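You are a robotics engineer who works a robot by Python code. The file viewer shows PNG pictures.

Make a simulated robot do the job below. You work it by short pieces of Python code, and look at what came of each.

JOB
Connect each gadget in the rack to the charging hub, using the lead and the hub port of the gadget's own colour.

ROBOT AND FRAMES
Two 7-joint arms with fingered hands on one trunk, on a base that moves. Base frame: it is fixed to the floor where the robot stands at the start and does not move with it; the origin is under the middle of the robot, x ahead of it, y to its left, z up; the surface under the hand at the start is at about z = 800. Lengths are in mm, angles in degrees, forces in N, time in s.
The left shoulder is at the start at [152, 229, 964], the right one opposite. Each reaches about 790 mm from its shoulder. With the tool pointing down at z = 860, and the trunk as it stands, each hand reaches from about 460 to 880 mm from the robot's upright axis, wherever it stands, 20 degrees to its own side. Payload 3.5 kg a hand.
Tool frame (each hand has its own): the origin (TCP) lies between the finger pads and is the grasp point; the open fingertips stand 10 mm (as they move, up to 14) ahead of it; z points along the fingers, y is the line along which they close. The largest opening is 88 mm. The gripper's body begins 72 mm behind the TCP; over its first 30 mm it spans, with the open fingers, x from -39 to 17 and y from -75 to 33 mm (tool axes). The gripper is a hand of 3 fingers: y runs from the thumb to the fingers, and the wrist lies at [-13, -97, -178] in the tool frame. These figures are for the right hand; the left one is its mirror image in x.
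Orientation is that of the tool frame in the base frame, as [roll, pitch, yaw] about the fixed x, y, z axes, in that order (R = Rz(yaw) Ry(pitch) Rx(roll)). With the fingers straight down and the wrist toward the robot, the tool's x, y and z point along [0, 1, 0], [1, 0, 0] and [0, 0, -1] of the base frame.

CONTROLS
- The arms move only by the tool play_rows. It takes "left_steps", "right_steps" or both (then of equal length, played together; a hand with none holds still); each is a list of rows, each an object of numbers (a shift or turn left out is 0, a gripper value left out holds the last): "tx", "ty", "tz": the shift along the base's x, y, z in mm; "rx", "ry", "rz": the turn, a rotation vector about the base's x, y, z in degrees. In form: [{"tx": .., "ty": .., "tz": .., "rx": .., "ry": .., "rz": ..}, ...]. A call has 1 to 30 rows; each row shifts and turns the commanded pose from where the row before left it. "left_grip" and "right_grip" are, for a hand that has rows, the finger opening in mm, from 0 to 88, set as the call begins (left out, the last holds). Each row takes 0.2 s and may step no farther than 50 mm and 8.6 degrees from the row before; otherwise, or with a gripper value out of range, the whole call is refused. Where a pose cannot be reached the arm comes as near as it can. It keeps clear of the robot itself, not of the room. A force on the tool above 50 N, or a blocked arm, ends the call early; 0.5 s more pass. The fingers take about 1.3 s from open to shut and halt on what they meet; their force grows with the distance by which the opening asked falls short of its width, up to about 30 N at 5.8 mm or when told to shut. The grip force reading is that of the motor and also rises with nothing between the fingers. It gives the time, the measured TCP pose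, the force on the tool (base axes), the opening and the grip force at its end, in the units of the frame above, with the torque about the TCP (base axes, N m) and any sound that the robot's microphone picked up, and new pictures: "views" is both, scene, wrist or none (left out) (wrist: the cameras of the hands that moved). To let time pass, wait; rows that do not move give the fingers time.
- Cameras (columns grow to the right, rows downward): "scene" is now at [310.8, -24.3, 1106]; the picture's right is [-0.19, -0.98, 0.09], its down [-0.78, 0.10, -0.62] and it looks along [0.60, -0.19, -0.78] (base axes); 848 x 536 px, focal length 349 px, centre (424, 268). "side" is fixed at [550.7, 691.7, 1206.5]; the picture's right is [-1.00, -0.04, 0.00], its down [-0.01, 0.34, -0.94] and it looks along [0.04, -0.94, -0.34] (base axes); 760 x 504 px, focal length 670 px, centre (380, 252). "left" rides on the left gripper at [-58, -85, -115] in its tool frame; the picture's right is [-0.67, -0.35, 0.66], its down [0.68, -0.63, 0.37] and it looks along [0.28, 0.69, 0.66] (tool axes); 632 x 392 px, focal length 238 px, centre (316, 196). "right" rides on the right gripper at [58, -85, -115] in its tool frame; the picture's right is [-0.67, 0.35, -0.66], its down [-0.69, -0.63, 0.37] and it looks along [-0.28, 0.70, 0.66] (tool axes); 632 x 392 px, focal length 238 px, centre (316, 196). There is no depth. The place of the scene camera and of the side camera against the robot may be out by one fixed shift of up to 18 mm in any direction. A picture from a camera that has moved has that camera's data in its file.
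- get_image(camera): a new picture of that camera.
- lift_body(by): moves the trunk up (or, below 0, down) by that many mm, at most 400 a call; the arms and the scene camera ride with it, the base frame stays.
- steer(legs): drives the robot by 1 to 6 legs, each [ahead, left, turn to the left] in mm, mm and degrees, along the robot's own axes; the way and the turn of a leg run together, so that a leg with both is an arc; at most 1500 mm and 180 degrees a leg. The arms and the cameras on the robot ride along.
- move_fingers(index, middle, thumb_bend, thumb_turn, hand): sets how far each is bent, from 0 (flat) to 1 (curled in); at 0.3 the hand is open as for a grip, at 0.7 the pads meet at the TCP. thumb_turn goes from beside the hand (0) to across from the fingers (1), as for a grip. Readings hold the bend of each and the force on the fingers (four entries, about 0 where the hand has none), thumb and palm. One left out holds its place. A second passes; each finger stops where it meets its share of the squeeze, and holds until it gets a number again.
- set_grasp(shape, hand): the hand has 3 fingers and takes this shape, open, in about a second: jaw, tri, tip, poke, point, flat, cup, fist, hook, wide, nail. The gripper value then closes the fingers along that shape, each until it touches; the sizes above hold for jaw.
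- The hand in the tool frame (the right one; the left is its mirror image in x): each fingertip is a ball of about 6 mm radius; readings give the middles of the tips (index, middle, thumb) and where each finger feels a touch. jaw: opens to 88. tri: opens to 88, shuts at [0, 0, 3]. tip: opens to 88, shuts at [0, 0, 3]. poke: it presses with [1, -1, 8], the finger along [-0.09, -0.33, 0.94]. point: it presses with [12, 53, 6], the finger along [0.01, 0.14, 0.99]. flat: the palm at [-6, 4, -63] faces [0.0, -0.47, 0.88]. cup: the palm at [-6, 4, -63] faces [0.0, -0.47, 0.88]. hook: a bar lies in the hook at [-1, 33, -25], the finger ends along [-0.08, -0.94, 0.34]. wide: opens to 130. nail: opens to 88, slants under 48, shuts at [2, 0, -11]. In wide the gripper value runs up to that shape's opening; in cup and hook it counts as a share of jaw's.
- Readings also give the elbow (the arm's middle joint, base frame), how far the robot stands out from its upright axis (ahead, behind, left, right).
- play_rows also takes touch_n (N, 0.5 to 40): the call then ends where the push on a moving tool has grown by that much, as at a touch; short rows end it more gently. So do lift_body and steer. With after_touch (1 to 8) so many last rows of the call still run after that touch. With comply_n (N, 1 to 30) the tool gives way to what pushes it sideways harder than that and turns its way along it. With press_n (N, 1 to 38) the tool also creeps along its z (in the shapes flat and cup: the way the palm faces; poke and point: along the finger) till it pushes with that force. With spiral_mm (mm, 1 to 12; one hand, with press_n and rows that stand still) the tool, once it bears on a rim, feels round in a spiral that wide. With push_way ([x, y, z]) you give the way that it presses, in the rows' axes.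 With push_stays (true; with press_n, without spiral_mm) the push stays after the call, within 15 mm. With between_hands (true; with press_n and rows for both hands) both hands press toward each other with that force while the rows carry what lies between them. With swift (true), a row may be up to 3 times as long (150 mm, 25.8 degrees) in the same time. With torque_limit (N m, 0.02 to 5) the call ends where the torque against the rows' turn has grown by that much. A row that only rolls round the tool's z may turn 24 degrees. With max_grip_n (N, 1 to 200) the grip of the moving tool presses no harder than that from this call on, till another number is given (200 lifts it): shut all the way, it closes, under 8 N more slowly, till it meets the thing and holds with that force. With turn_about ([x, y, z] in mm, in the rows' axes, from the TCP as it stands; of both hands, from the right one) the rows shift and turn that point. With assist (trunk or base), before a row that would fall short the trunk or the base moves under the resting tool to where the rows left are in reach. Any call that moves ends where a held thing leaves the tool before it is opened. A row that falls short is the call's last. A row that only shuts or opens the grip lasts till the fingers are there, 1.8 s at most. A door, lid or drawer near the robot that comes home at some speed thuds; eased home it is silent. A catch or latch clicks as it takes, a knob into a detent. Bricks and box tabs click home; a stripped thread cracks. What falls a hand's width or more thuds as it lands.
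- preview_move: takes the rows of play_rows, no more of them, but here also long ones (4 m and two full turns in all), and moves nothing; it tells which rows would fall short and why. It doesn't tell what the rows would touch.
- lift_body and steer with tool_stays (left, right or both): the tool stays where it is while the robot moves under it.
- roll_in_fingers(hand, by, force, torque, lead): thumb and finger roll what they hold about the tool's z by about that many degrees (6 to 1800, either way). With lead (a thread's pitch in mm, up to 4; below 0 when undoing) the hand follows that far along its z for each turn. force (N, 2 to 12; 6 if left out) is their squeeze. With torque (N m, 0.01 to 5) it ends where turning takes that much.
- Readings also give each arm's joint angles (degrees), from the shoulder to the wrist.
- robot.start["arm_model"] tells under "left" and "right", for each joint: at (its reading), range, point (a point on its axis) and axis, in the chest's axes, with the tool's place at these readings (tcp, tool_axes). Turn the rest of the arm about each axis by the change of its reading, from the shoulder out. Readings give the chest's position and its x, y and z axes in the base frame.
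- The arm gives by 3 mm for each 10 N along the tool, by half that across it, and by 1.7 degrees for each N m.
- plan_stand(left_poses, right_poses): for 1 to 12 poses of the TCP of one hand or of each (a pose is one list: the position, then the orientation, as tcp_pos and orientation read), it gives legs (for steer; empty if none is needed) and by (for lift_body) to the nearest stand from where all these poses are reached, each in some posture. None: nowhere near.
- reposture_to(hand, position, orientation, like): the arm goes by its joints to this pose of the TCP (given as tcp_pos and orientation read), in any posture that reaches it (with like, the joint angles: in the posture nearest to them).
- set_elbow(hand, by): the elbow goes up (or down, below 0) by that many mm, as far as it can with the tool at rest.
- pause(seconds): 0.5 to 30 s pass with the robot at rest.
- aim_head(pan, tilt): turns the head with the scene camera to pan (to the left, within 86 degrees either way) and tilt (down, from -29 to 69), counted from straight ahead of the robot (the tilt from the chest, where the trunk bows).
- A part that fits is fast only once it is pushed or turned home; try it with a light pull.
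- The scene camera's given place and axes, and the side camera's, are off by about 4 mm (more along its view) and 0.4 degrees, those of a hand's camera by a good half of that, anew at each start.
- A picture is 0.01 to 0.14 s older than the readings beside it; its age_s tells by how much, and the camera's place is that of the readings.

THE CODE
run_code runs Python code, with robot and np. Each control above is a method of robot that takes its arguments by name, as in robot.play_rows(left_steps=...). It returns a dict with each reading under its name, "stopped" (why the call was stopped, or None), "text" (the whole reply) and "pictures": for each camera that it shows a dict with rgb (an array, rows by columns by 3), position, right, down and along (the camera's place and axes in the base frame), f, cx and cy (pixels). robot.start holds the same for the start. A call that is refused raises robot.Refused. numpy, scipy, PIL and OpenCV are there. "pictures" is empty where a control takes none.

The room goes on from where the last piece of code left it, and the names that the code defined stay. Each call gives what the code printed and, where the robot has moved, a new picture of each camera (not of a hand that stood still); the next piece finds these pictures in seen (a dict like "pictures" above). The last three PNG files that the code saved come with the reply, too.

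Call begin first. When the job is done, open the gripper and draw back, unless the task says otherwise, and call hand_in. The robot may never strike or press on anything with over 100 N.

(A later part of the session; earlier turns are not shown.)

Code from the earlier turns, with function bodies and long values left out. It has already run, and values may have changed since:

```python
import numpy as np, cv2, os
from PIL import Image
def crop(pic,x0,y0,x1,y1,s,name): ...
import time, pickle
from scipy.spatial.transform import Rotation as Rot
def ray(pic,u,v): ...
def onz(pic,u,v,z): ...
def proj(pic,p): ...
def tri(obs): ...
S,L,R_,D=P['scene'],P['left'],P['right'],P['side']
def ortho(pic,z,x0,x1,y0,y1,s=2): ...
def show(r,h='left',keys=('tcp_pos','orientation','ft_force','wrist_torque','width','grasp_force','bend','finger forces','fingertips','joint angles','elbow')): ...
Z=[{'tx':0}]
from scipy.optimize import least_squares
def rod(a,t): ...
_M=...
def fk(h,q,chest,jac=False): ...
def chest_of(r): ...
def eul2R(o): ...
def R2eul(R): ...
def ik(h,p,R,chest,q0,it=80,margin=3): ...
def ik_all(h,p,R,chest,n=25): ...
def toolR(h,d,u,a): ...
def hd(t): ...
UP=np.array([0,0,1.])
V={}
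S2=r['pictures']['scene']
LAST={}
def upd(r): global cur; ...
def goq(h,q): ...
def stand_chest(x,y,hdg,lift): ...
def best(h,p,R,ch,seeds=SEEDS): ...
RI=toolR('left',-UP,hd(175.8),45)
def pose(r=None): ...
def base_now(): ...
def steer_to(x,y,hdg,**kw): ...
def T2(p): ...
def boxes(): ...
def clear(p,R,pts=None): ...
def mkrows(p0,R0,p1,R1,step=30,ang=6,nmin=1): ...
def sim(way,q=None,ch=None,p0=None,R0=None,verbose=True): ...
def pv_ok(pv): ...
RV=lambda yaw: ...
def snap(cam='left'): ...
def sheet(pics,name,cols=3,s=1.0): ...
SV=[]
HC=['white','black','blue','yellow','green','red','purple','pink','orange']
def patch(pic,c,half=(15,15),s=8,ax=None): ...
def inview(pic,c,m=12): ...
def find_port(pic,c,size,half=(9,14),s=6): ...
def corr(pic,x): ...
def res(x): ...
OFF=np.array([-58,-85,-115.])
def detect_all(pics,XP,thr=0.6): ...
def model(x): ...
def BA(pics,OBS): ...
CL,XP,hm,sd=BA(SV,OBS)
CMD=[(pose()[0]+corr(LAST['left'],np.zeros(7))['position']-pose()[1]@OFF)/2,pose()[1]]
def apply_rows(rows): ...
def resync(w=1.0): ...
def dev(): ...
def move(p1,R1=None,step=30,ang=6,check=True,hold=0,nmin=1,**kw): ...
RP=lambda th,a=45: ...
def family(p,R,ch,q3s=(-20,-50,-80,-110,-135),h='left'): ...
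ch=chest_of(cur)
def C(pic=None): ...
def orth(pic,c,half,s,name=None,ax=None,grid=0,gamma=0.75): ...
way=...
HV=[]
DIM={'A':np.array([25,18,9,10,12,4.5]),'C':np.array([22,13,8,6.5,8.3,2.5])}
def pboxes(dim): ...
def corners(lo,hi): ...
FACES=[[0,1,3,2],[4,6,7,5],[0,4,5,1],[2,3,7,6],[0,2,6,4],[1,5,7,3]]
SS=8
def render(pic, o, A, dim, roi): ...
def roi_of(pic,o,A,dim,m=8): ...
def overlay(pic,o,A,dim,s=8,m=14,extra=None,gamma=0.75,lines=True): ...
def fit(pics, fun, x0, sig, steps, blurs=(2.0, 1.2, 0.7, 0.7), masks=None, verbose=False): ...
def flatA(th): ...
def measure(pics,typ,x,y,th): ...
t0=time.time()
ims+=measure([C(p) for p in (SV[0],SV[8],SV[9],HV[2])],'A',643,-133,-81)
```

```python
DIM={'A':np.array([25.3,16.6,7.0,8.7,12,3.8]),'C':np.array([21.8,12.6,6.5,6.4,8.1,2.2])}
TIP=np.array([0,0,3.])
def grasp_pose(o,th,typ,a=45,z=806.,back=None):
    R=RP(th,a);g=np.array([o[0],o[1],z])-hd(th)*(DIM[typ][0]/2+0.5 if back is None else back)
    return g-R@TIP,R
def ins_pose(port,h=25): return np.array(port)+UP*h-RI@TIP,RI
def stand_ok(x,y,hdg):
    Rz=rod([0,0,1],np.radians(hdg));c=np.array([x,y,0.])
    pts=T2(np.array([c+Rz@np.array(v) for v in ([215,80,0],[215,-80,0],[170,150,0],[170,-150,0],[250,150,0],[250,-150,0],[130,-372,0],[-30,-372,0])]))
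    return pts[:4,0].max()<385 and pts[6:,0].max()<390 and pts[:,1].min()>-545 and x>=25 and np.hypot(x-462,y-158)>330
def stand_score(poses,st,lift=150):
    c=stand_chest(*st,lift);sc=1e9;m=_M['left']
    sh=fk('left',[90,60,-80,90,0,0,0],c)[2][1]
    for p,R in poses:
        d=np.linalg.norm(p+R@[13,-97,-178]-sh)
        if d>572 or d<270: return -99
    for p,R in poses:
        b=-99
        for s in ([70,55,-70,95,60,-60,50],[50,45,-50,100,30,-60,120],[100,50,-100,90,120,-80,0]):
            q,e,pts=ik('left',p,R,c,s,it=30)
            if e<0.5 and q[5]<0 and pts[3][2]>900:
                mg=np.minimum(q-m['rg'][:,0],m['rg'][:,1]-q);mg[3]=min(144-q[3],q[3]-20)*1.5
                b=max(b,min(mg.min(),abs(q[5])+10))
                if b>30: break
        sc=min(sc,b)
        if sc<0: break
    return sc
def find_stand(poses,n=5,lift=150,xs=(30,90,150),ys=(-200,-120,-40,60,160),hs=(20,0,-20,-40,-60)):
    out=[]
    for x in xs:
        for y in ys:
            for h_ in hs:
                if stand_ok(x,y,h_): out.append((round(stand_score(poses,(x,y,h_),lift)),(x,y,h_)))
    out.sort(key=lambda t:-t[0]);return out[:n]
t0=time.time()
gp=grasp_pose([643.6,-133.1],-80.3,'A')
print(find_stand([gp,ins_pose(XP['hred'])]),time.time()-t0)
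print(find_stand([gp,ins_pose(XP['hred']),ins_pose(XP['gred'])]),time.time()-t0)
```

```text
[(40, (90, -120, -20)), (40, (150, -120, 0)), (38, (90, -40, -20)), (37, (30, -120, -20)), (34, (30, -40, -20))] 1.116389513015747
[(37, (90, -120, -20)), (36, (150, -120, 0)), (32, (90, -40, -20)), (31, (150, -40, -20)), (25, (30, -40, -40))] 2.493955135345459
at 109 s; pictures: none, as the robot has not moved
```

```python
def steer_to(x,y,hdg,**kw):
    x0,y0,h0=base_now();legs=[]
    dh=hdg-h0
    if abs(dh)>1: legs.append([0,0,float(dh)]);h0=hdg
    d=rod([0,0,1],-np.radians(h0))@np.array([x-x0,y-y0,0])
    if np.linalg.norm(d)>8: legs.append([float(d[0]),float(d[1]),0])
    if not legs: return cur
    r=upd(robot.steer(legs=legs,**kw));print('steer',r['stopped'],r['robot x, y, heading'],r['stands out']);resync();return r
move([660,-50,960],hold=1)
steer_to(90,-120,-20)
print(pose()[0],cur['left_joint angles'])
gp=grasp_pose([643.6,-133.1],-80.3,'A')
way=[(gp[0]+[0,0,100],gp[1]),(gp[0]+[0,0,40],gp[1]),gp]
print(sim(way))
pv=robot.preview_move(left_steps=mkrows(*CMD,*way[0])+mkrows(*way[0],*way[2]));print(pv['text'])
```

```text
steer None [90.6, -116.3, -19.9] [554.0, 256.0, 526.0, 372.0]
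[653.2 -68.7 960.5] [115.4, 78.7, -108.6, 123.7, 80.7, -71.5, 109.9]
   [ 641.  -118.   908.1] q [ 83.  80. -94. 129.  28. -56. 169.] err 0.2 elb [ 490.  253. 1153.] (81.4, 'hub', 'h12')
   [ 641.  -118.   848.1] q [ 67.  74. -86. 124.  18. -57. 169.] err 0.2 elb [ 491.  252. 1097.] (35.5, 'hub', 'h12')
   [ 641.  -118.   808.1] q [ 60.  70. -83. 119.  12. -55. 169.] err 0.2 elb [ 488.  248. 1062.] (7.6, 'table', 'h12')
(array([ 60. ,  70.2, -83.1, 118.5,  12.1, -55.1, 169. ]), np.float64(0.22858472048876757), (7.6, 'table', 'h12'))
every row is in reach
left fingertips at the last pose, as now bent (base frame): [[661.0, -117.0, 807.0], [631.0, -84.0, 831.0], [618.0, -122.0, 807.0]]
at 113 s; pictures: scene, right, left, side
```

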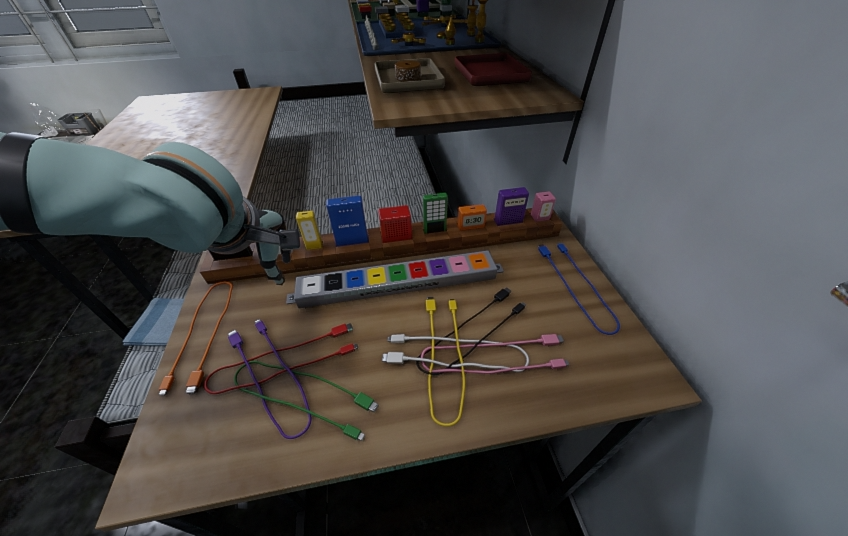

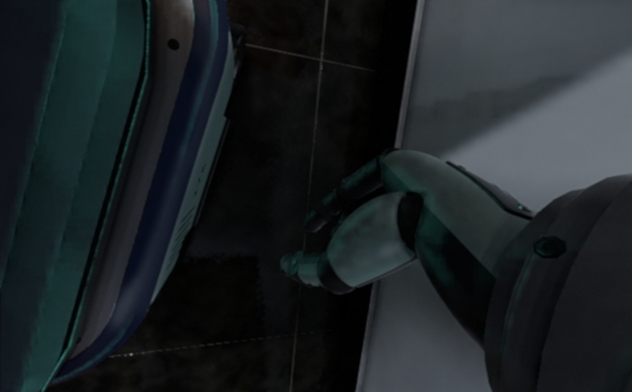

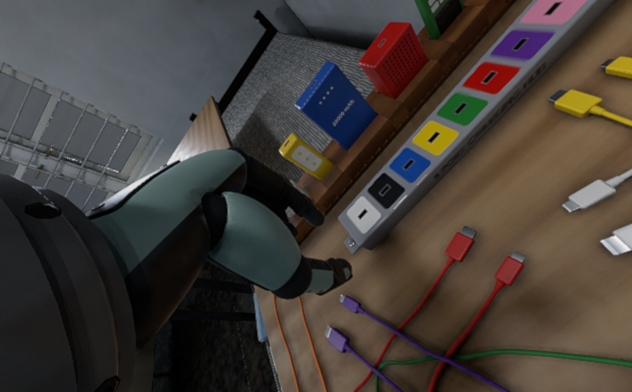

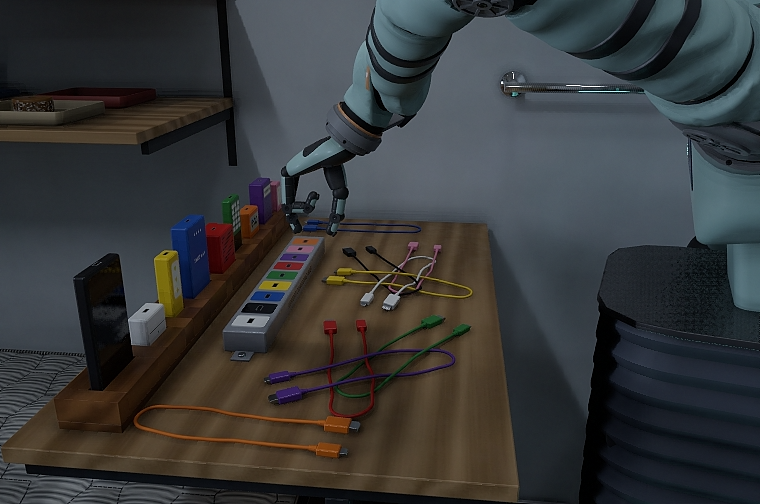

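```python
def st(r=None):
    r=r or cur
    print('t',r['time_s'],'stop',r['stopped'],'dev',*dev(),'F',r['left_ft_force'],r.get('left_mean force',''),'w',r['left_width'],'gf',r['left_grasp_force'],'ff',r['left_finger forces'],'q',np.round(r['left_joint angles']),r.get('sound',''))
def fit_flat(pics,typ,x,y,th,z=804.0,s=8):
    n=len(pics)
    fun=lambda v,i:(v[:3]+(v[4+3*(i-1):7+3*(i-1)] if i else 0),flatA(v[3]),DIM[typ])
    v,sd=fit(pics,fun,np.r_[x,y,z,th,np.zeros(3*n-3)],np.r_[5,5,0.5 if n==1 else 1.5,15,[0.8]*(3*n-3)],np.r_[.3,.3,.3,1,[.3]*(3*n-3)],blurs=(3,2,1.2,0.7))
    return v[:4],[overlay(p,*fun(v,i),s=s) for i,p in enumerate(pics)]
move(*way[0]);st()
r=move(gp[0]+[0,0,30],gp[1],hold=2,left_grip=28);st()
pic=C(snap())
v,ims=fit_flat([pic],'A',643.6,-133.1,-80.3,804.5);print(v)
sheet(ims,'a.png',1)
print(cur['left_fingertips'])
```

```text
t 114.8 stop None dev [-1.8  2.1  1.2] [-0.3  0.1  0.4] F [0.0, 0.3, 0.1]  w 28.9 gf 0.2 ff [0.1, 0.0, 0.1, 0.0, 0.0, 0.0] q [ 82.  81. -94. 130.  27. -57. 170.] 
t 116.6 stop None dev [-2.6  2.2 -0. ] [-0.2  0.   0.2] F [-0.1, -0.8, 0.7] [0.08, -0.15, 0.25] w 27.4 gf 0.0 ff [0.1, 0.0, 0.1, 0.1, 0.1, 0.0] q [ 62.  73. -81. 123.  17. -57. 167.] 
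[ 644.9 -133.9  803.7  -84.9]
[[-0.2, 20.0, 3.3], [8.1, -3.4, -40.2], [0.1, -20.9, 1.8]]
at 117 s; pictures: scene, left, side, a.png
```

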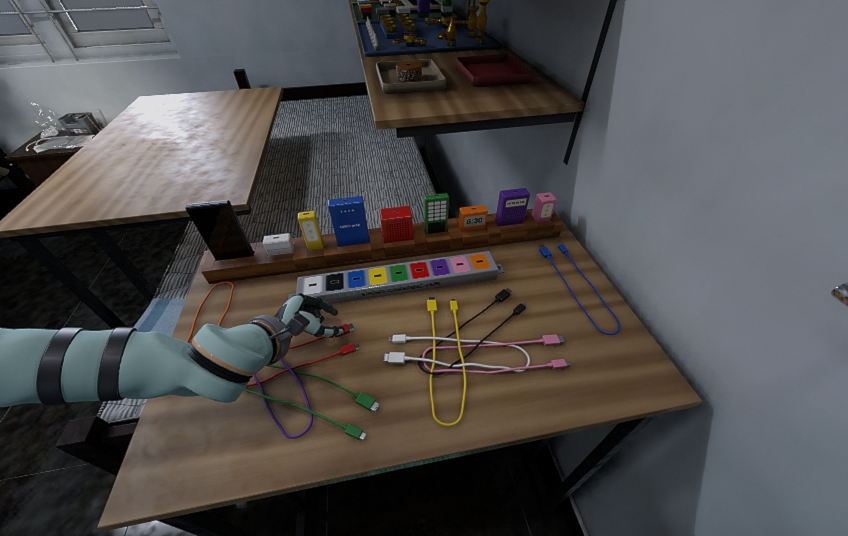

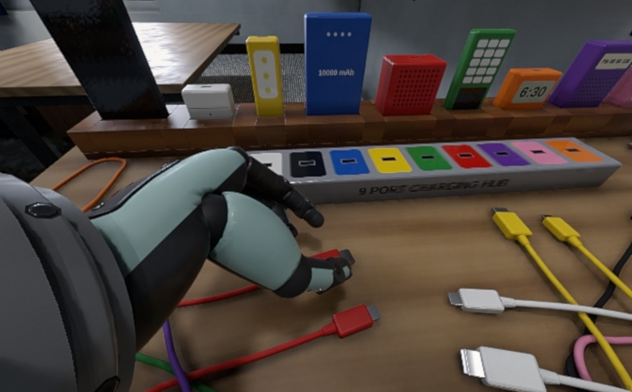

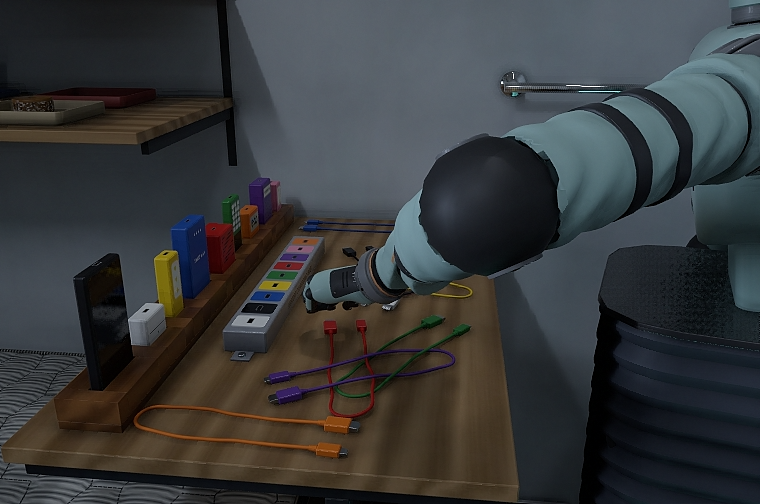

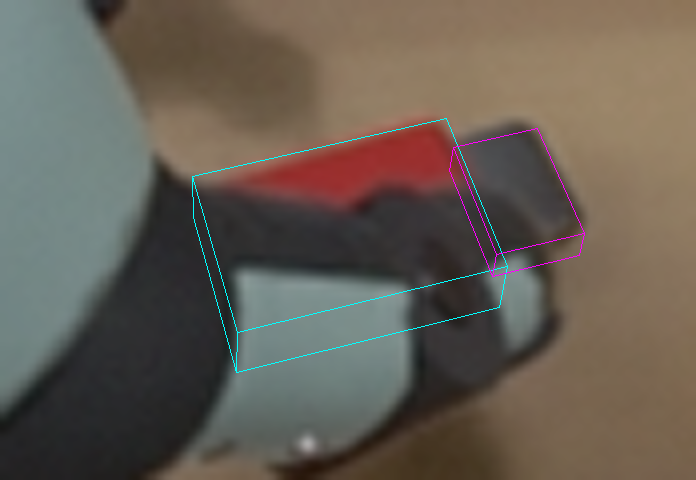

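```python
def meas_pose():
    p,R=pose()
    pic=cur.get('pictures',{}).get('left')
    if pic is not None: p=(p+pic['position']-R@OFF)/2
    return p,R
def blend(w=0.6):
    p,R=meas_pose();CMD[0]=CMD[0]+(p-CMD[0])*w
    CMD[1]=Rot.from_rotvec(Rot.from_matrix(R@CMD[1].T).as_rotvec()*w*0.6).as_matrix()@CMD[1]
def go(p1,R1=None,w=0.6,hold=2,**kw):
    r=move(p1,R1,hold=hold,views='wrist',**kw)
    if not r['stopped']: blend(w)
    return r
def touch_down(dist,n=2.5,step=0.6,d=(0,0,-1),**kw):
    d=np.array(d,float);k=int(np.ceil(dist/step))
    while k>0:
        rows=[dict(zip(('tx','ty','tz'),map(float,d*step)))]*min(k,30);k-=30
        r=upd(robot.play_rows(left_steps=rows,touch_n=n,views='wrist',**kw))
        if r['stopped']:
            CMD[0]=CMD[0]+d*((meas_pose()[0]-CMD[0])@d);return r
        apply_rows(rows)
    return r
blend(0.9)
go(gp[0]+[0,0,18],gp[1]);st()
go(gp[0]+[0,0,8],gp[1],w=0.4);st()
r=touch_down(14);st();print(r['text'])
crop(LAST['left'],250,180,420,320,6,'a.png')
```

```text
t 117.7 stop None dev [ 0.7  0.8 -0.7] [ 0.1  0.  -0.2] F [0.0, 0.9, 0.1] [-0.14, 0.03, 0.11] w 27.4 gf 0.0 ff [0.0, 0.1, 0.0, 0.0, 0.1, 0.0] q [ 60.  72. -80. 122.  16. -56. 166.] 
t 118.4 stop None dev [ 0.4  0.1 -0.1] [ 0.1  0.1 -0.2] F [0.5, -0.1, -1.0] [-0.17, -0.09, -0.42] w 27.4 gf 0.1 ff [0.1, 0.0, 0.1, 0.0, 0.1, 0.1] q [ 57.  71. -78. 120.  15. -56. 165.] 
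t 122.0 stop stopped in row 16 (left hand): the force on the tool changed by as much as was asked; the commanded pose now lies on the row's line, as far along as the tool got dev [ 0.8 -1.6 -0.5] [ 0.1  0.1 -0.1] F [-0.2, 0.0, -0.4]  w 30.6 gf 0.0 ff [0.0, 0.0, 0.1, 0.1, 0.1, 0.0] q [ 43.  66. -60. 119.  19. -56. 151.] 
time_s: 122.0
left_tcp_pos: [642.0, -119.8, 810.1]
left_orientation: [-179.8, 44.9, 99.7]
left_ft_force: [-0.2, 0.0, -0.4]
left_wrist_torque: [-0.01, -0.02, 0.02]
left_width: 30.6
left_grasp_force: 0.0
left_shape: tip
left_bend: [0.57, 0.93, 0.57, 1.0]
left_finger forces: [0.0, 0.0, 0.1, 0.1, 0.1, 0.0]
left_fingertips: [[-0.4, 20.1, 2.7], [8.1, -3.4, -40.2], [0.1, -20.9, 1.8]]
left_joint angles: [42.6, 66.2, -60.5, 118.9, 18.9, -56.0, 150.8]
left_elbow: [459.4, 265.3, 1010.9]
right_tcp_pos: [10.7, -399.4, 339.0]
right_orientation: [-135.8, 3.0, 44.5]
right_ft_force: [0.3, 0.2, 0.6]
right_wrist_torque: [-0.02, 0.02, 0.01]
right_width: 20.0
right_grasp_force: 0.1
right_shape: tip
right_bend: [0.6, 0.93, 0.61, 1.0]
right_finger forces: [0.1, 0.1, 0.0, 0.0, 0.1, 0.1]
right_fingertips: [[0.4, 15.7, 3.6], [-7.8, -2.6, -39.0], [0.1, -17.0, 2.7]]
right_joint angles: [-1.6, 8.3, -2.0, 25.1, 29.5, -26.1, 13.0]
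right_elbow: [21.6, -394.2, 822.3]
left joints allow a turn about the tool's z of: [320.0, -50.0]
trunk travel left (down, up): [-200.0, 255.0]
robot x, y, heading: [90.6, -116.1, -19.9]
stands out: [551.0, 256.0, 551.0, 371.0]
chest position: [112.4, -123.8, 1122.2]
chest axes: [[0.9255, -0.3368, -0.1731], [0.3419, 0.9397, -0.0004], [0.1628, -0.0588, 0.9849]]
head pan, tilt: [4.9, 34.9]
stopped in row 16 (left hand): the force on the tool changed by as much as was asked; the commanded pose now lies on the row's line, as far along as the tool got
at 122 s; pictures: scene, left, side, a.png
```

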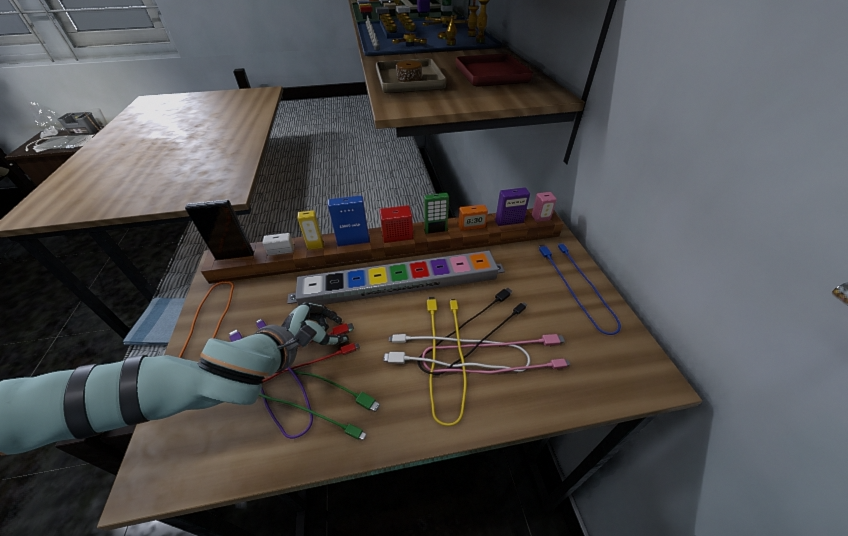

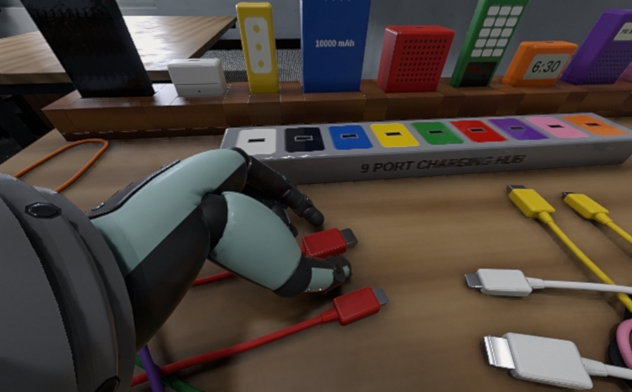

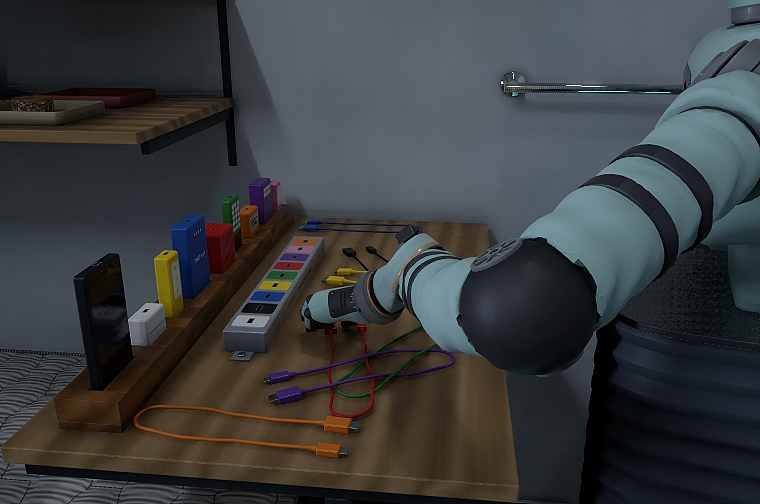

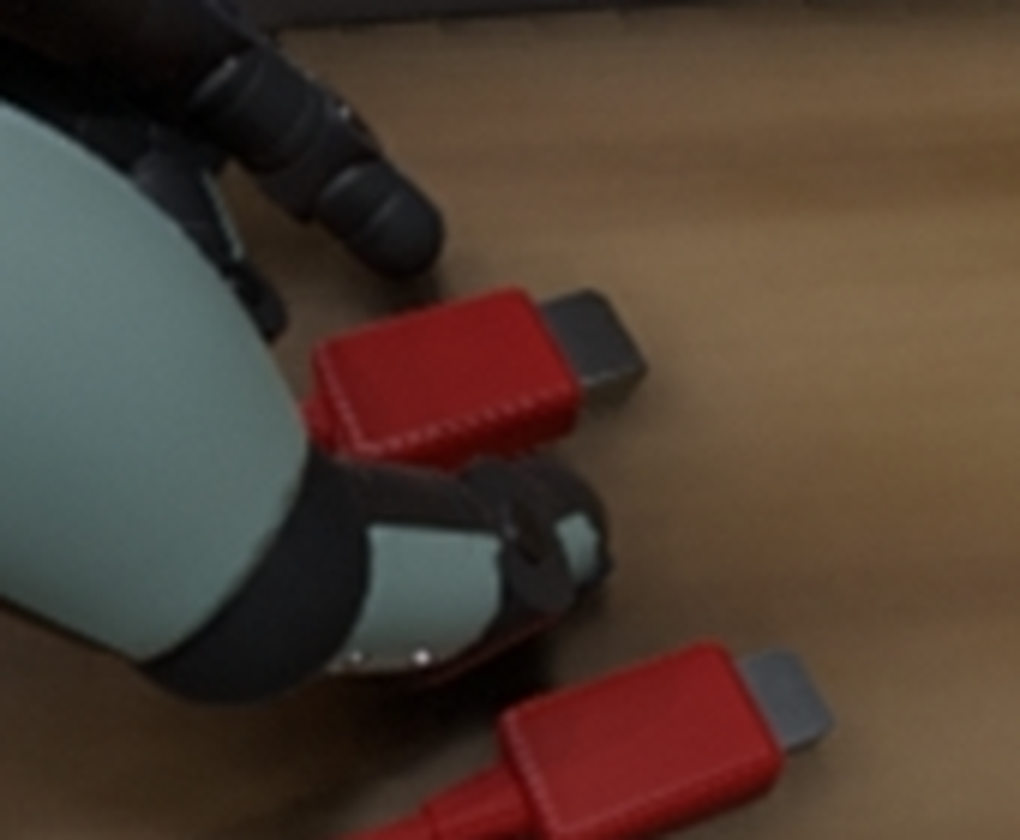

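```python
r=upd(robot.play_rows(left_steps=Z*6,press_n=2.5,push_way=[0,0,-1],push_stays=True,views='wrist'));st();print(r['left_tcp_pos'],r['left_fingertips'])
r=upd(robot.play_rows(left_steps=Z*8,left_grip=0,max_grip_n=15,press_n=2.5,push_way=[0,0,-1],views='wrist'));st();print(r['left_tcp_pos'],r['left_fingertips'])
p1=LAST['left']
blend(1)
r=go(CMD[0]+[0,0,25],step=5);st();print(r['text'][:900])
sheet([p1['rgb'][180:320,250:420],LAST['left']['rgb'][180:320,250:420]],'a.png',2,4.5)
```

```text
t 123.7 stop None dev [ 1.  -1.3 -0.8] [ 0.1  0.1 -0.1] F [-0.6, 0.2, 1.5] [0.21, -0.2, 1.81] w 29.1 gf 3.2 ff [0.1, 0.0, 0.0, 0.0, 1.3, 0.0] q [ 42.  66. -60. 119.  19. -56. 151.] 
[642.2, -119.5, 809.8] [[-0.4, 20.1, 2.7], [8.1, -3.4, -40.2], [-0.7, -20.3, 1.6]]
t 124.5 stop stopped in row 1 (left hand): the held thing left the tool; the commanded pose is now the measured one dev [ 1.1 -1.4 -1.1] [ 0.1  0.1 -0.2] F [0.3, 0.1, 0.0]  w 19.8 gf 9.6 ff [5.6, 0.1, 0.0, 0.1, 5.7, 0.1] q [ 42.  66. -60. 119.  19. -56. 151.] 
[642.3, -119.6, 809.5] [[-0.9, 13.7, 1.2], [7.1, -3.0, -46.2], [0.6, -11.5, 0.9]]
t 126.4 stop None dev [0.8 0.5 0.1] [0. 0. 0.] F [0.1, -0.6, -0.6] [0.12, 0.08, 0.38] w 14.3 gf 13.0 ff [10.3, 0.1, 0.1, 0.0, 10.3, 0.1] q [ 44.  68. -59. 122.  24. -58. 150.] 
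time_s: 126.4
left_tcp_pos: [643.0, -119.8, 835.9]
left_orientation: [-179.8, 44.9, 99.7]
left_ft_force: [0.1, -0.6, -0.6]
left_mean force: [0.12, 0.08, 0.38]
left_wrist_torque: [-0.02, -0.01, 0.02]
left_width: 14.3
left_grasp_force: 13.0
left_shape: tip
left_bend: [0.64, 1.0, 0.65, 1.0]
left_finger forces: [10.3, 0.1, 0.1, 0.0, 10.3, 0.1]
left_fingertips: [[-2.3, 12.8, 3.7], [6.9, -1.8, -48.7], [-0.2, -12.7, 2.1]]
left_touch: [[-0.7, 9.5, 2.8], -, [-0.1, -8.2, 1.5]]
left_joint angles: [44.4, 68.4, -59.0, 122.0, 23.9, -58.3, 149.9]
left_elbow: [462.9, 270.9, 1024.3]
right_tcp_pos: [10.7, -399.4, 339.1]
right_orientation: [-135.8, 3.0, 44.5]
right_ft_force: [-0.8, 0.3, -0.1]
right_mean force: [-0.02, 0.16, 0.14]
right_wrist_torque: [0.0, 0.04, 0.0]
right_width: 20.0
right_grasp_force: 0.1
right_shape: tip
right_bend: [0.6, 0.93, 0.61, 1.0]
right_finger forces: [0.1, 0.1, 0.0, 0.1, 0.1, 0.
at 126 s; pictures: scene, left, side, a.png
```

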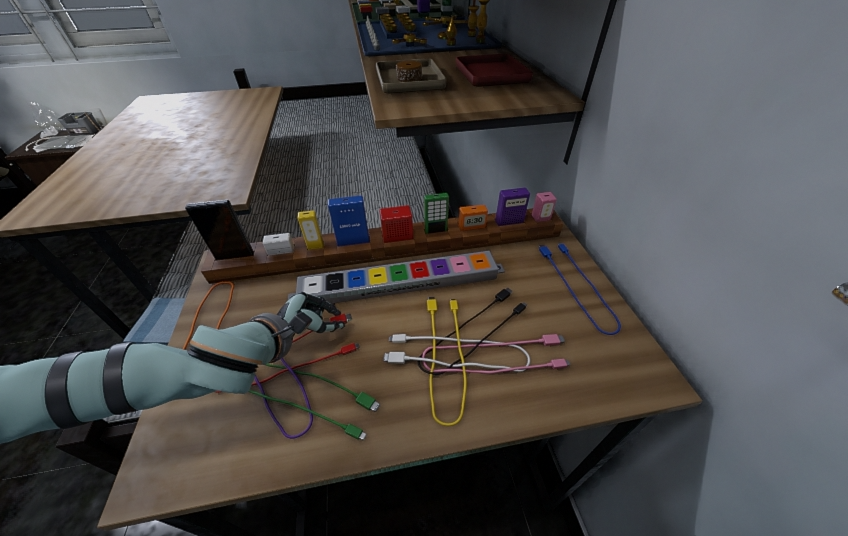

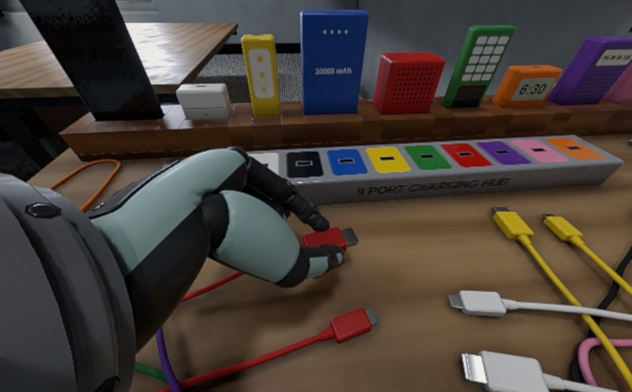

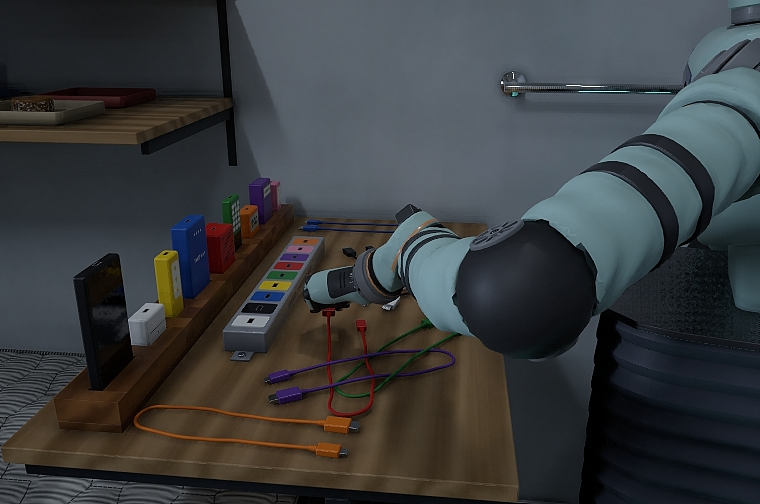

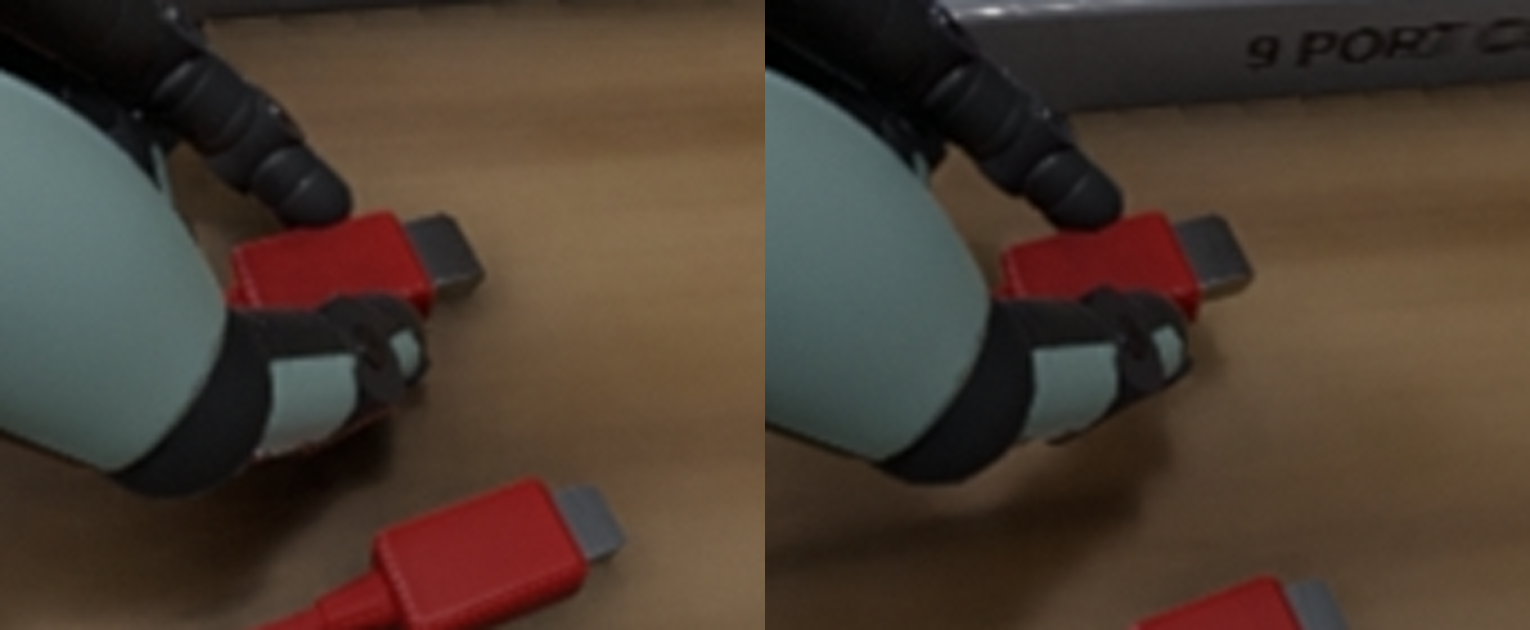

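```python
def nomA(a=45):
    a=np.radians(a);d=np.array([-np.cos(a),0,np.sin(a)]);u=np.array([-np.sin(a),0,-np.cos(a)])
    return np.column_stack([d,np.cross(u,d),u])
# the hand camera in the tool frame (mean over the survey)
_ax=np.mean([np.array([p['right'],p['down'],p['along']])@p['tool'][1] for p in SV],0)
_po=np.mean([(p['position']-p['tool'][0])@p['tool'][1] for p in SV],0);print(_po,_ax.round(4).tolist())
def toolcam(pic):
    q=dict(pic);q.update(position=OFF.copy(),right=_ax[0],down=_ax[1],along=_ax[2]);return corr(q,CL)
def handmask(typ):
    m=np.ones((392,632),np.uint8)
    dx,dy=(0,0) if typ=='A' else (-1.5,-2.5)
    th=np.array([(200,150),(270,195),(292,222),(300,243),(320,244.5),(326.5,241.5),(338,244.5),(346,251),(347,261),(340,270),(290,295),(200,295)])+[dx,dy]
    cv2.fillPoly(m,[np.round(th).astype(np.int32)],0)
    ix=np.array([(240,150),(262,160),(315,203),(327,214),(331,222),(329,229),(322,233),(314,231),(300,225),(280,222)])-[dx*0.6,dy*0.6]
    cv2.fillPoly(m,[np.round(ix).astype(np.int32)],0)
    return m
def inhand_fun(typ,a):
    A0=nomA(a)
    def fun(v,i=0):
        A=A0@Rot.from_rotvec(np.radians(v[3:6])).as_matrix()
        g=TIP+A0@v[:3]
        return g+A[:,0]*(DIM[typ][0]/2),A,DIM[typ]
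    return fun
def fit_hand(pic,typ,a=45,v0=None,sig=(3,0.7,2,8,10,6)):
    tp=toolcam(pic);fun=inhand_fun(typ,a)
    v,sd=fit([tp],fun,np.r_[0,0,-2.5,0,0,0] if v0 is None else v0,sig,[.3,.3,.3,1.5,1.5,1.5],masks=[handmask(typ)],blurs=(2.5,1.5,0.9,0.7))
    o,A,dim=fun(v);cont,_=cv2.findContours(1-handmask(typ),cv2.RETR_EXTERNAL,cv2.CHAIN_APPROX_SIMPLE)
    print('in hand (d,w,u, roll,pitch,yaw)',v,'sd',sd,'tip',o+A[:,0]*dim[3])
    return (o,A,v),overlay(tp,o,A,dim,s=10)
ih,im=fit_hand(LAST['left'],'A');Image.fromarray(im).save('a.png')
```

```text
[ -58.2  -84.8 -115.2] [[-0.6696, -0.3489, 0.6557], [0.6859, -0.6291, 0.3658], [0.2849, 0.6946, 0.6606]]
in hand (d,w,u, roll,pitch,yaw) [-1.9  0.9 -2.5 -4.9 -3.4 -4.9] sd [0.3 0.4 0.6 1.5 1.  0.9] tip [-12.9  -0.9  17.5]
at 126 s; pictures: a.png
```

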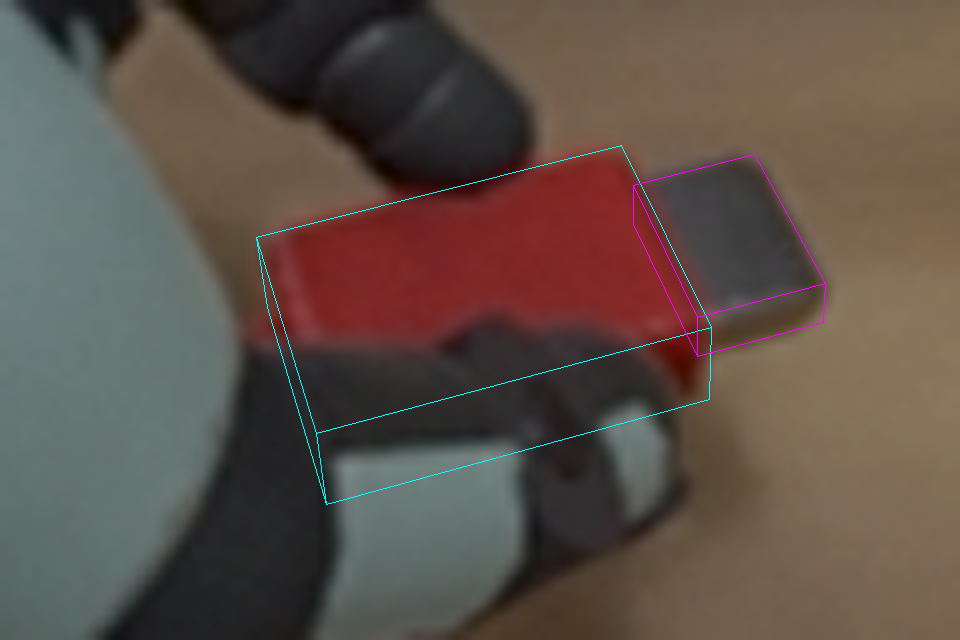

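```python
np.set_printoptions(precision=2)
SP=[(S,0),(S2,0),(V[0],0),(V[5],0),(seen['scene'],-19.9)]
def corrS(pic,x,hdg):
    q=dict(pic);q['position']=pic['position']+rod([0,0,1],np.radians(hdg))@x[6:9];return corr(q,x[:6])
def det(pic,names,half=(22,18),thr=0.55):
    O=[]
    for n in names:
        p0=XP[n];v=pic['position']-p0
        if inview(pic,p0,15) and v[2]/np.linalg.norm(v)>0.25:
            P_,sc=find_port(pic,p0,(5.4,12.8) if n[0]=='h' else (3.2,9),half=half,s=4)
            if sc>thr: O.append((n,proj(pic,P_)))
    return O
HN=['h'+c for c in HC if c!='black']
xs=np.r_[0,0,0,0,0,0,-8,0,-4.]
for it in range(3):
    O=[(i,n,uv) for i,(pic,h_) in enumerate(SP) for n,uv in det(corrS(pic,xs,h_),HN+(['gwhite','gyellow','gred','gorange','gpink'] if it else []),half=(16,18) if it==0 else (7,11))]
    def res(x):
        d=x[9:].reshape(-1,6)
        return np.r_[np.ravel([proj(corr(corrS(SP[i][0],x,SP[i][1]),d[i]),XP[n])-uv for i,n,uv in O])/0.2,x[:3]/4,x[3:6]/0.4,x[6:9]/12,(d/[.6,.6,.6,.07,.07,.07]).ravel()]
    s=least_squares(res,np.r_[xs,np.zeros(6*len(SP))],loss='soft_l1');xs=s.x[:9]
    print(len(O),xs,np.median(abs(s.fun[:2*len(O)]))*0.2,s.x[9:].reshape(-1,6).std(0))
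CS=xs
def SC(pic=None): return corrS(LAST['scene'] if pic is None else pic,CS,base_now()[2])
xd=np.r_[0,0,0,0,0,0,-8,0,-4.]
for it in range(3):
    O=det(corrS(D,xd,0),HN+(['gwhite','gyellow','gred','gorange'] if it else []),half=(14,30) if it==0 else (7,14))
    s=least_squares(lambda x:np.r_[np.ravel([proj(corrS(D,x,0),XP[n])-uv for n,uv in O])/0.2,x[:3]/4,x[3:6]/0.4,(x[6:9]-CS[6:9])/5],xd,loss='soft_l1');xd=s.x
    print(len(O),xd,np.median(abs(s.fun[:2*len(O)]))*0.2)
CD=xd
def SD(pic=None): return corrS(LAST['side'] if pic is None else pic,CD,0)
np.set_printoptions(precision=1)
p,R=CMD;o,A,v=ih
ims=[overlay(SC(seen['scene']),p+R@o,R@A,DIM['A'],s=12),overlay(SD(seen['side']),p+R@o,R@A,DIM['A'],s=12)]
tp=toolcam(LAST['left'])
def circ(pic,c,r):
    v=c-pic['position'];v/=np.linalg.norm(v);a=np.cross(v,[0,0,1.]);a/=np.linalg.norm(a);b=np.cross(v,a);t=np.linspace(0,2*np.pi,30)[:,None];return c+r*(a*np.cos(t)+b*np.sin(t))
ims.append(overlay(tp,o,A,DIM['A'],s=7,extra=[circ(tp,np.array([-1,13.,3]),6),circ(tp,np.array([0,-13.,2]),6.5)]))
sheet(ims,'a.png',3)
```

```text
40 [ 1.37  0.89  4.15  0.08  0.03 -0.33 -4.81 -1.09 -7.74] 0.03688465573702615 [0.23 0.2  0.12 0.03 0.04 0.01]
64 [ 2.72  0.6   4.06  0.1  -0.04 -0.33 -5.33 -0.35 -7.86] 0.054083483900342344 [0.4  0.24 0.14 0.03 0.04 0.02]
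64 [ 2.68  0.55  4.25  0.12 -0.05 -0.32 -5.56 -0.47 -7.93] 0.04700315244915032 [0.47 0.25 0.19 0.02 0.04 0.02]
8 [ 1.37 -0.92  0.93  0.07 -0.13 -0.11 -7.68 -2.49 -7.07] 0.04282819596429022
12 [ 1.09 -0.91  1.04  0.09 -0.09 -0.24 -7.2  -2.67 -7.13] 0.03353826848584163
12 [ 0.79 -0.91  1.23  0.09 -0.06 -0.25 -6.72 -2.97 -7.23] 0.03053774058946601
at 126 s; pictures: none, as the robot has not moved
```

View /workdir/runs/start0/a.png

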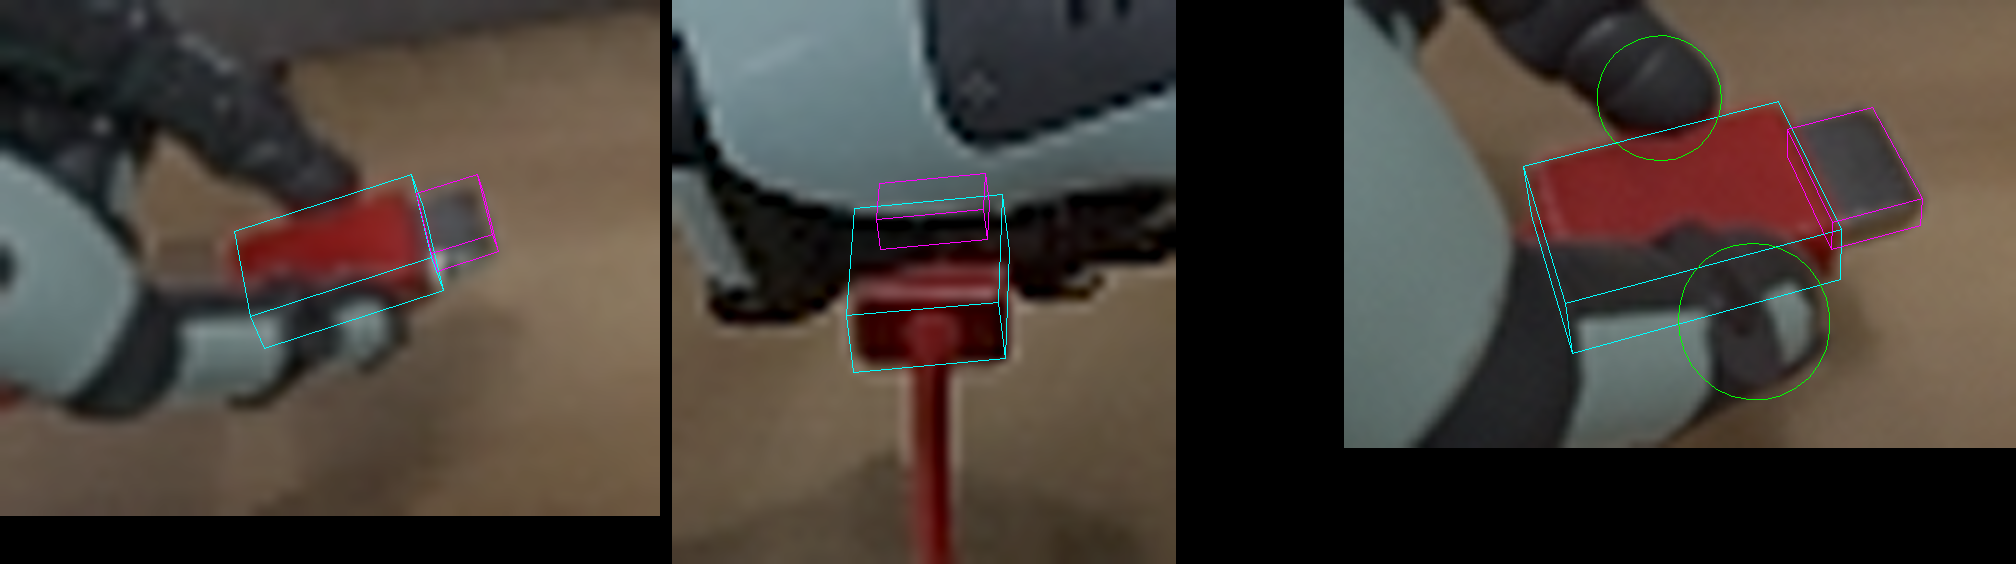

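```python
b0=LAST['left']
r=upd(robot.play_rows(left_steps=Z*8,left_grip=0,max_grip_n=30,views='wrist'));st();print(r['left_fingertips'],r.get('left_touch'))
b1=LAST['left']
sheet([b0['rgb'][200:290,280:380],b1['rgb'][200:290,280:380]],'a.png',2,7)
hp=ins_pose(XP['hred'],60)
way=[(CMD[0]+[0,-20,70],CMD[1]),hp,ins_pose(XP['hred'],15)]
print(sim(way))
```

```text
t 129.2 stop None dev [ 0.8  0.5 -0. ] [0. 0. 0.] F [-0.5, -0.1, -0.5] [-0.05, 0.01, -0.1] w 11.6 gf 30.1 ff [27.7, 0.1, 0.0, 0.0, 27.7, 0.0] q [ 44.  68. -59. 122.  24. -58. 150.] 
[[-0.9, 11.4, 3.1], [6.9, -1.8, -48.7], [-0.2, -11.5, 1.4]] [[-1.0, 9.3, 2.8], None, [0.0, -8.1, 2.1]]
   [ 642.2 -140.3  905.8] q [ 54.  70. -57. 127.  39. -67. 149.] err 0.0 elb [ 482.  258. 1057.] (39.9, 'hub', 'h12')
   [ 721.4 -281.7  892.9] q [ 101.   45. -105.   90.   36.  -31.   36.] err 0.0 elb [ 549.   69. 1163.] (39.9, 'hub', 'h12')
   [ 721.4 -281.7  847.9] q [  94.   42. -102.   86.   29.  -31.   38.] err 0.0 elb [ 550.   66. 1124.] (12.4, 'hub', 'h12')
(array([  93.5,   41.9, -102.1,   86.1,   29.2,  -30.9,   38.2]), np.float64(0.008359717611519176), (12.4, 'hub', 'h12'))
at 129 s; pictures: scene, side, a.png
```

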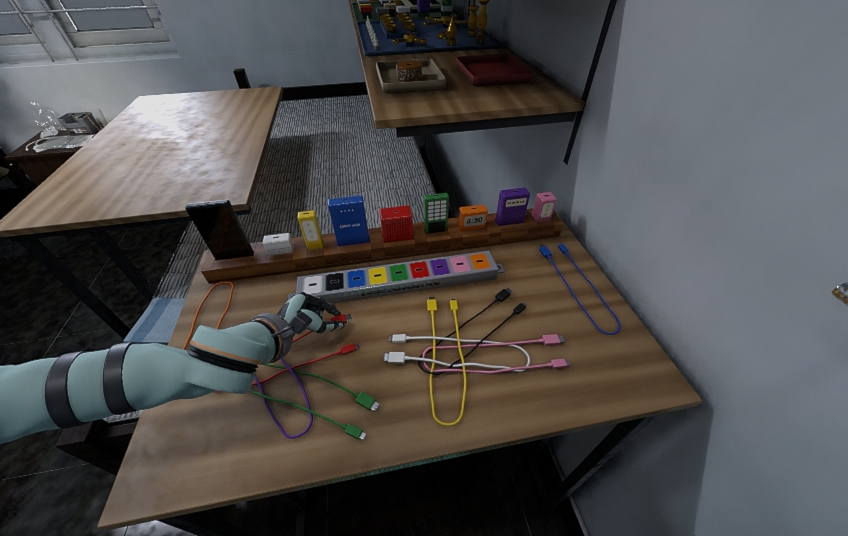

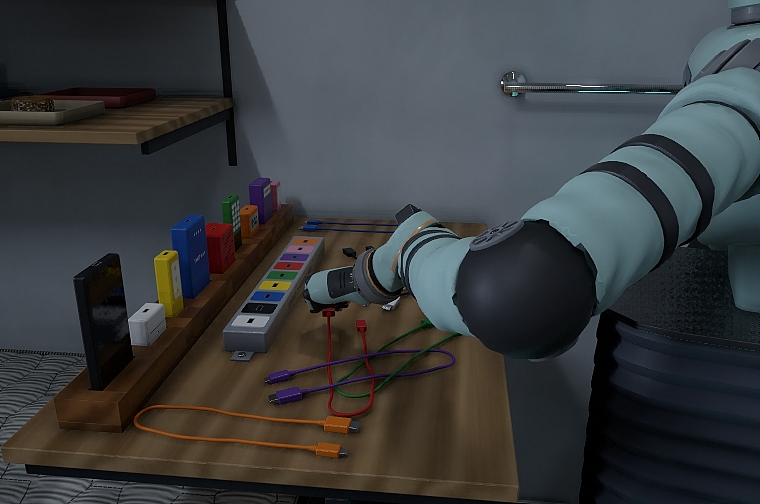

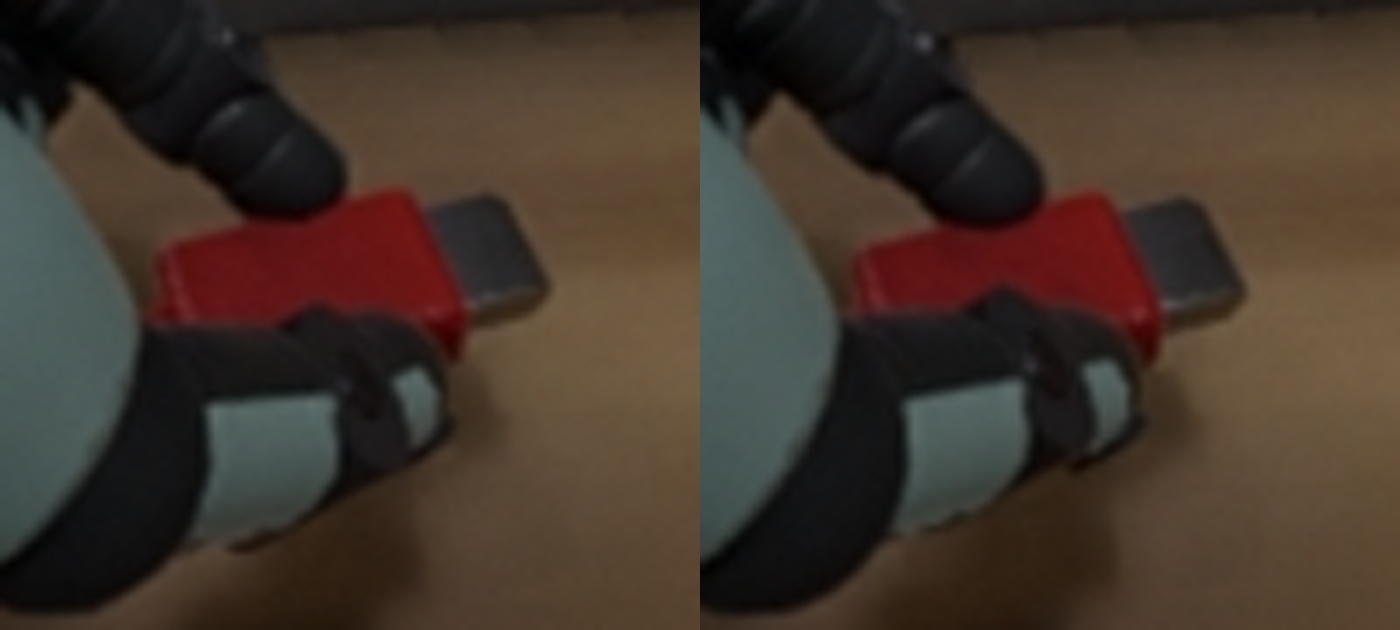

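```python
go(*way[0],step=15);st()
go(*way[1],step=15,ang=5);st()
ih,im=fit_hand(LAST['left'],'A',v0=np.r_[-1.5,0,-3,0,0,0],sig=(3,0.7,2,3,5,3));Image.fromarray(im).save('a.png')
```

```text
t 130.7 stop None dev [ 0.5 -0.  -1.2] [ 0.   0.  -0.1] F [0.4, 1.4, -0.2] [0.37, -0.33, 0.09] w 11.6 gf 29.9 ff [27.5, 0.1, 0.0, 0.0, 27.5, 0.0] q [ 53.  70. -57. 127.  39. -67. 149.] 
STOPPED stopped in row 21 (left hand): the held thing left the tool; the commanded pose is now the measured one
t 135.3 stop stopped in row 21 (left hand): the held thing left the tool; the commanded pose is now the measured one dev [0. 0. 0.] [ 0.  0. -0.] F [-1.1, -0.5, 0.0]  w 0.0 gf 12.4 ff [0.0, 0.1, 0.0, 0.0, 0.1, 0.0] q [ 88.  55. -90. 102.  34. -42.  64.] 
in hand (d,w,u, roll,pitch,yaw) [-6.5  0.4 -2.9 -2.7 15.7  0.4] sd [0.4 0.6 0.7 2.1 1.8 1.6] tip [-3.8  0.4 19. ]
at 135 s; pictures: scene, left, side, a.png
```

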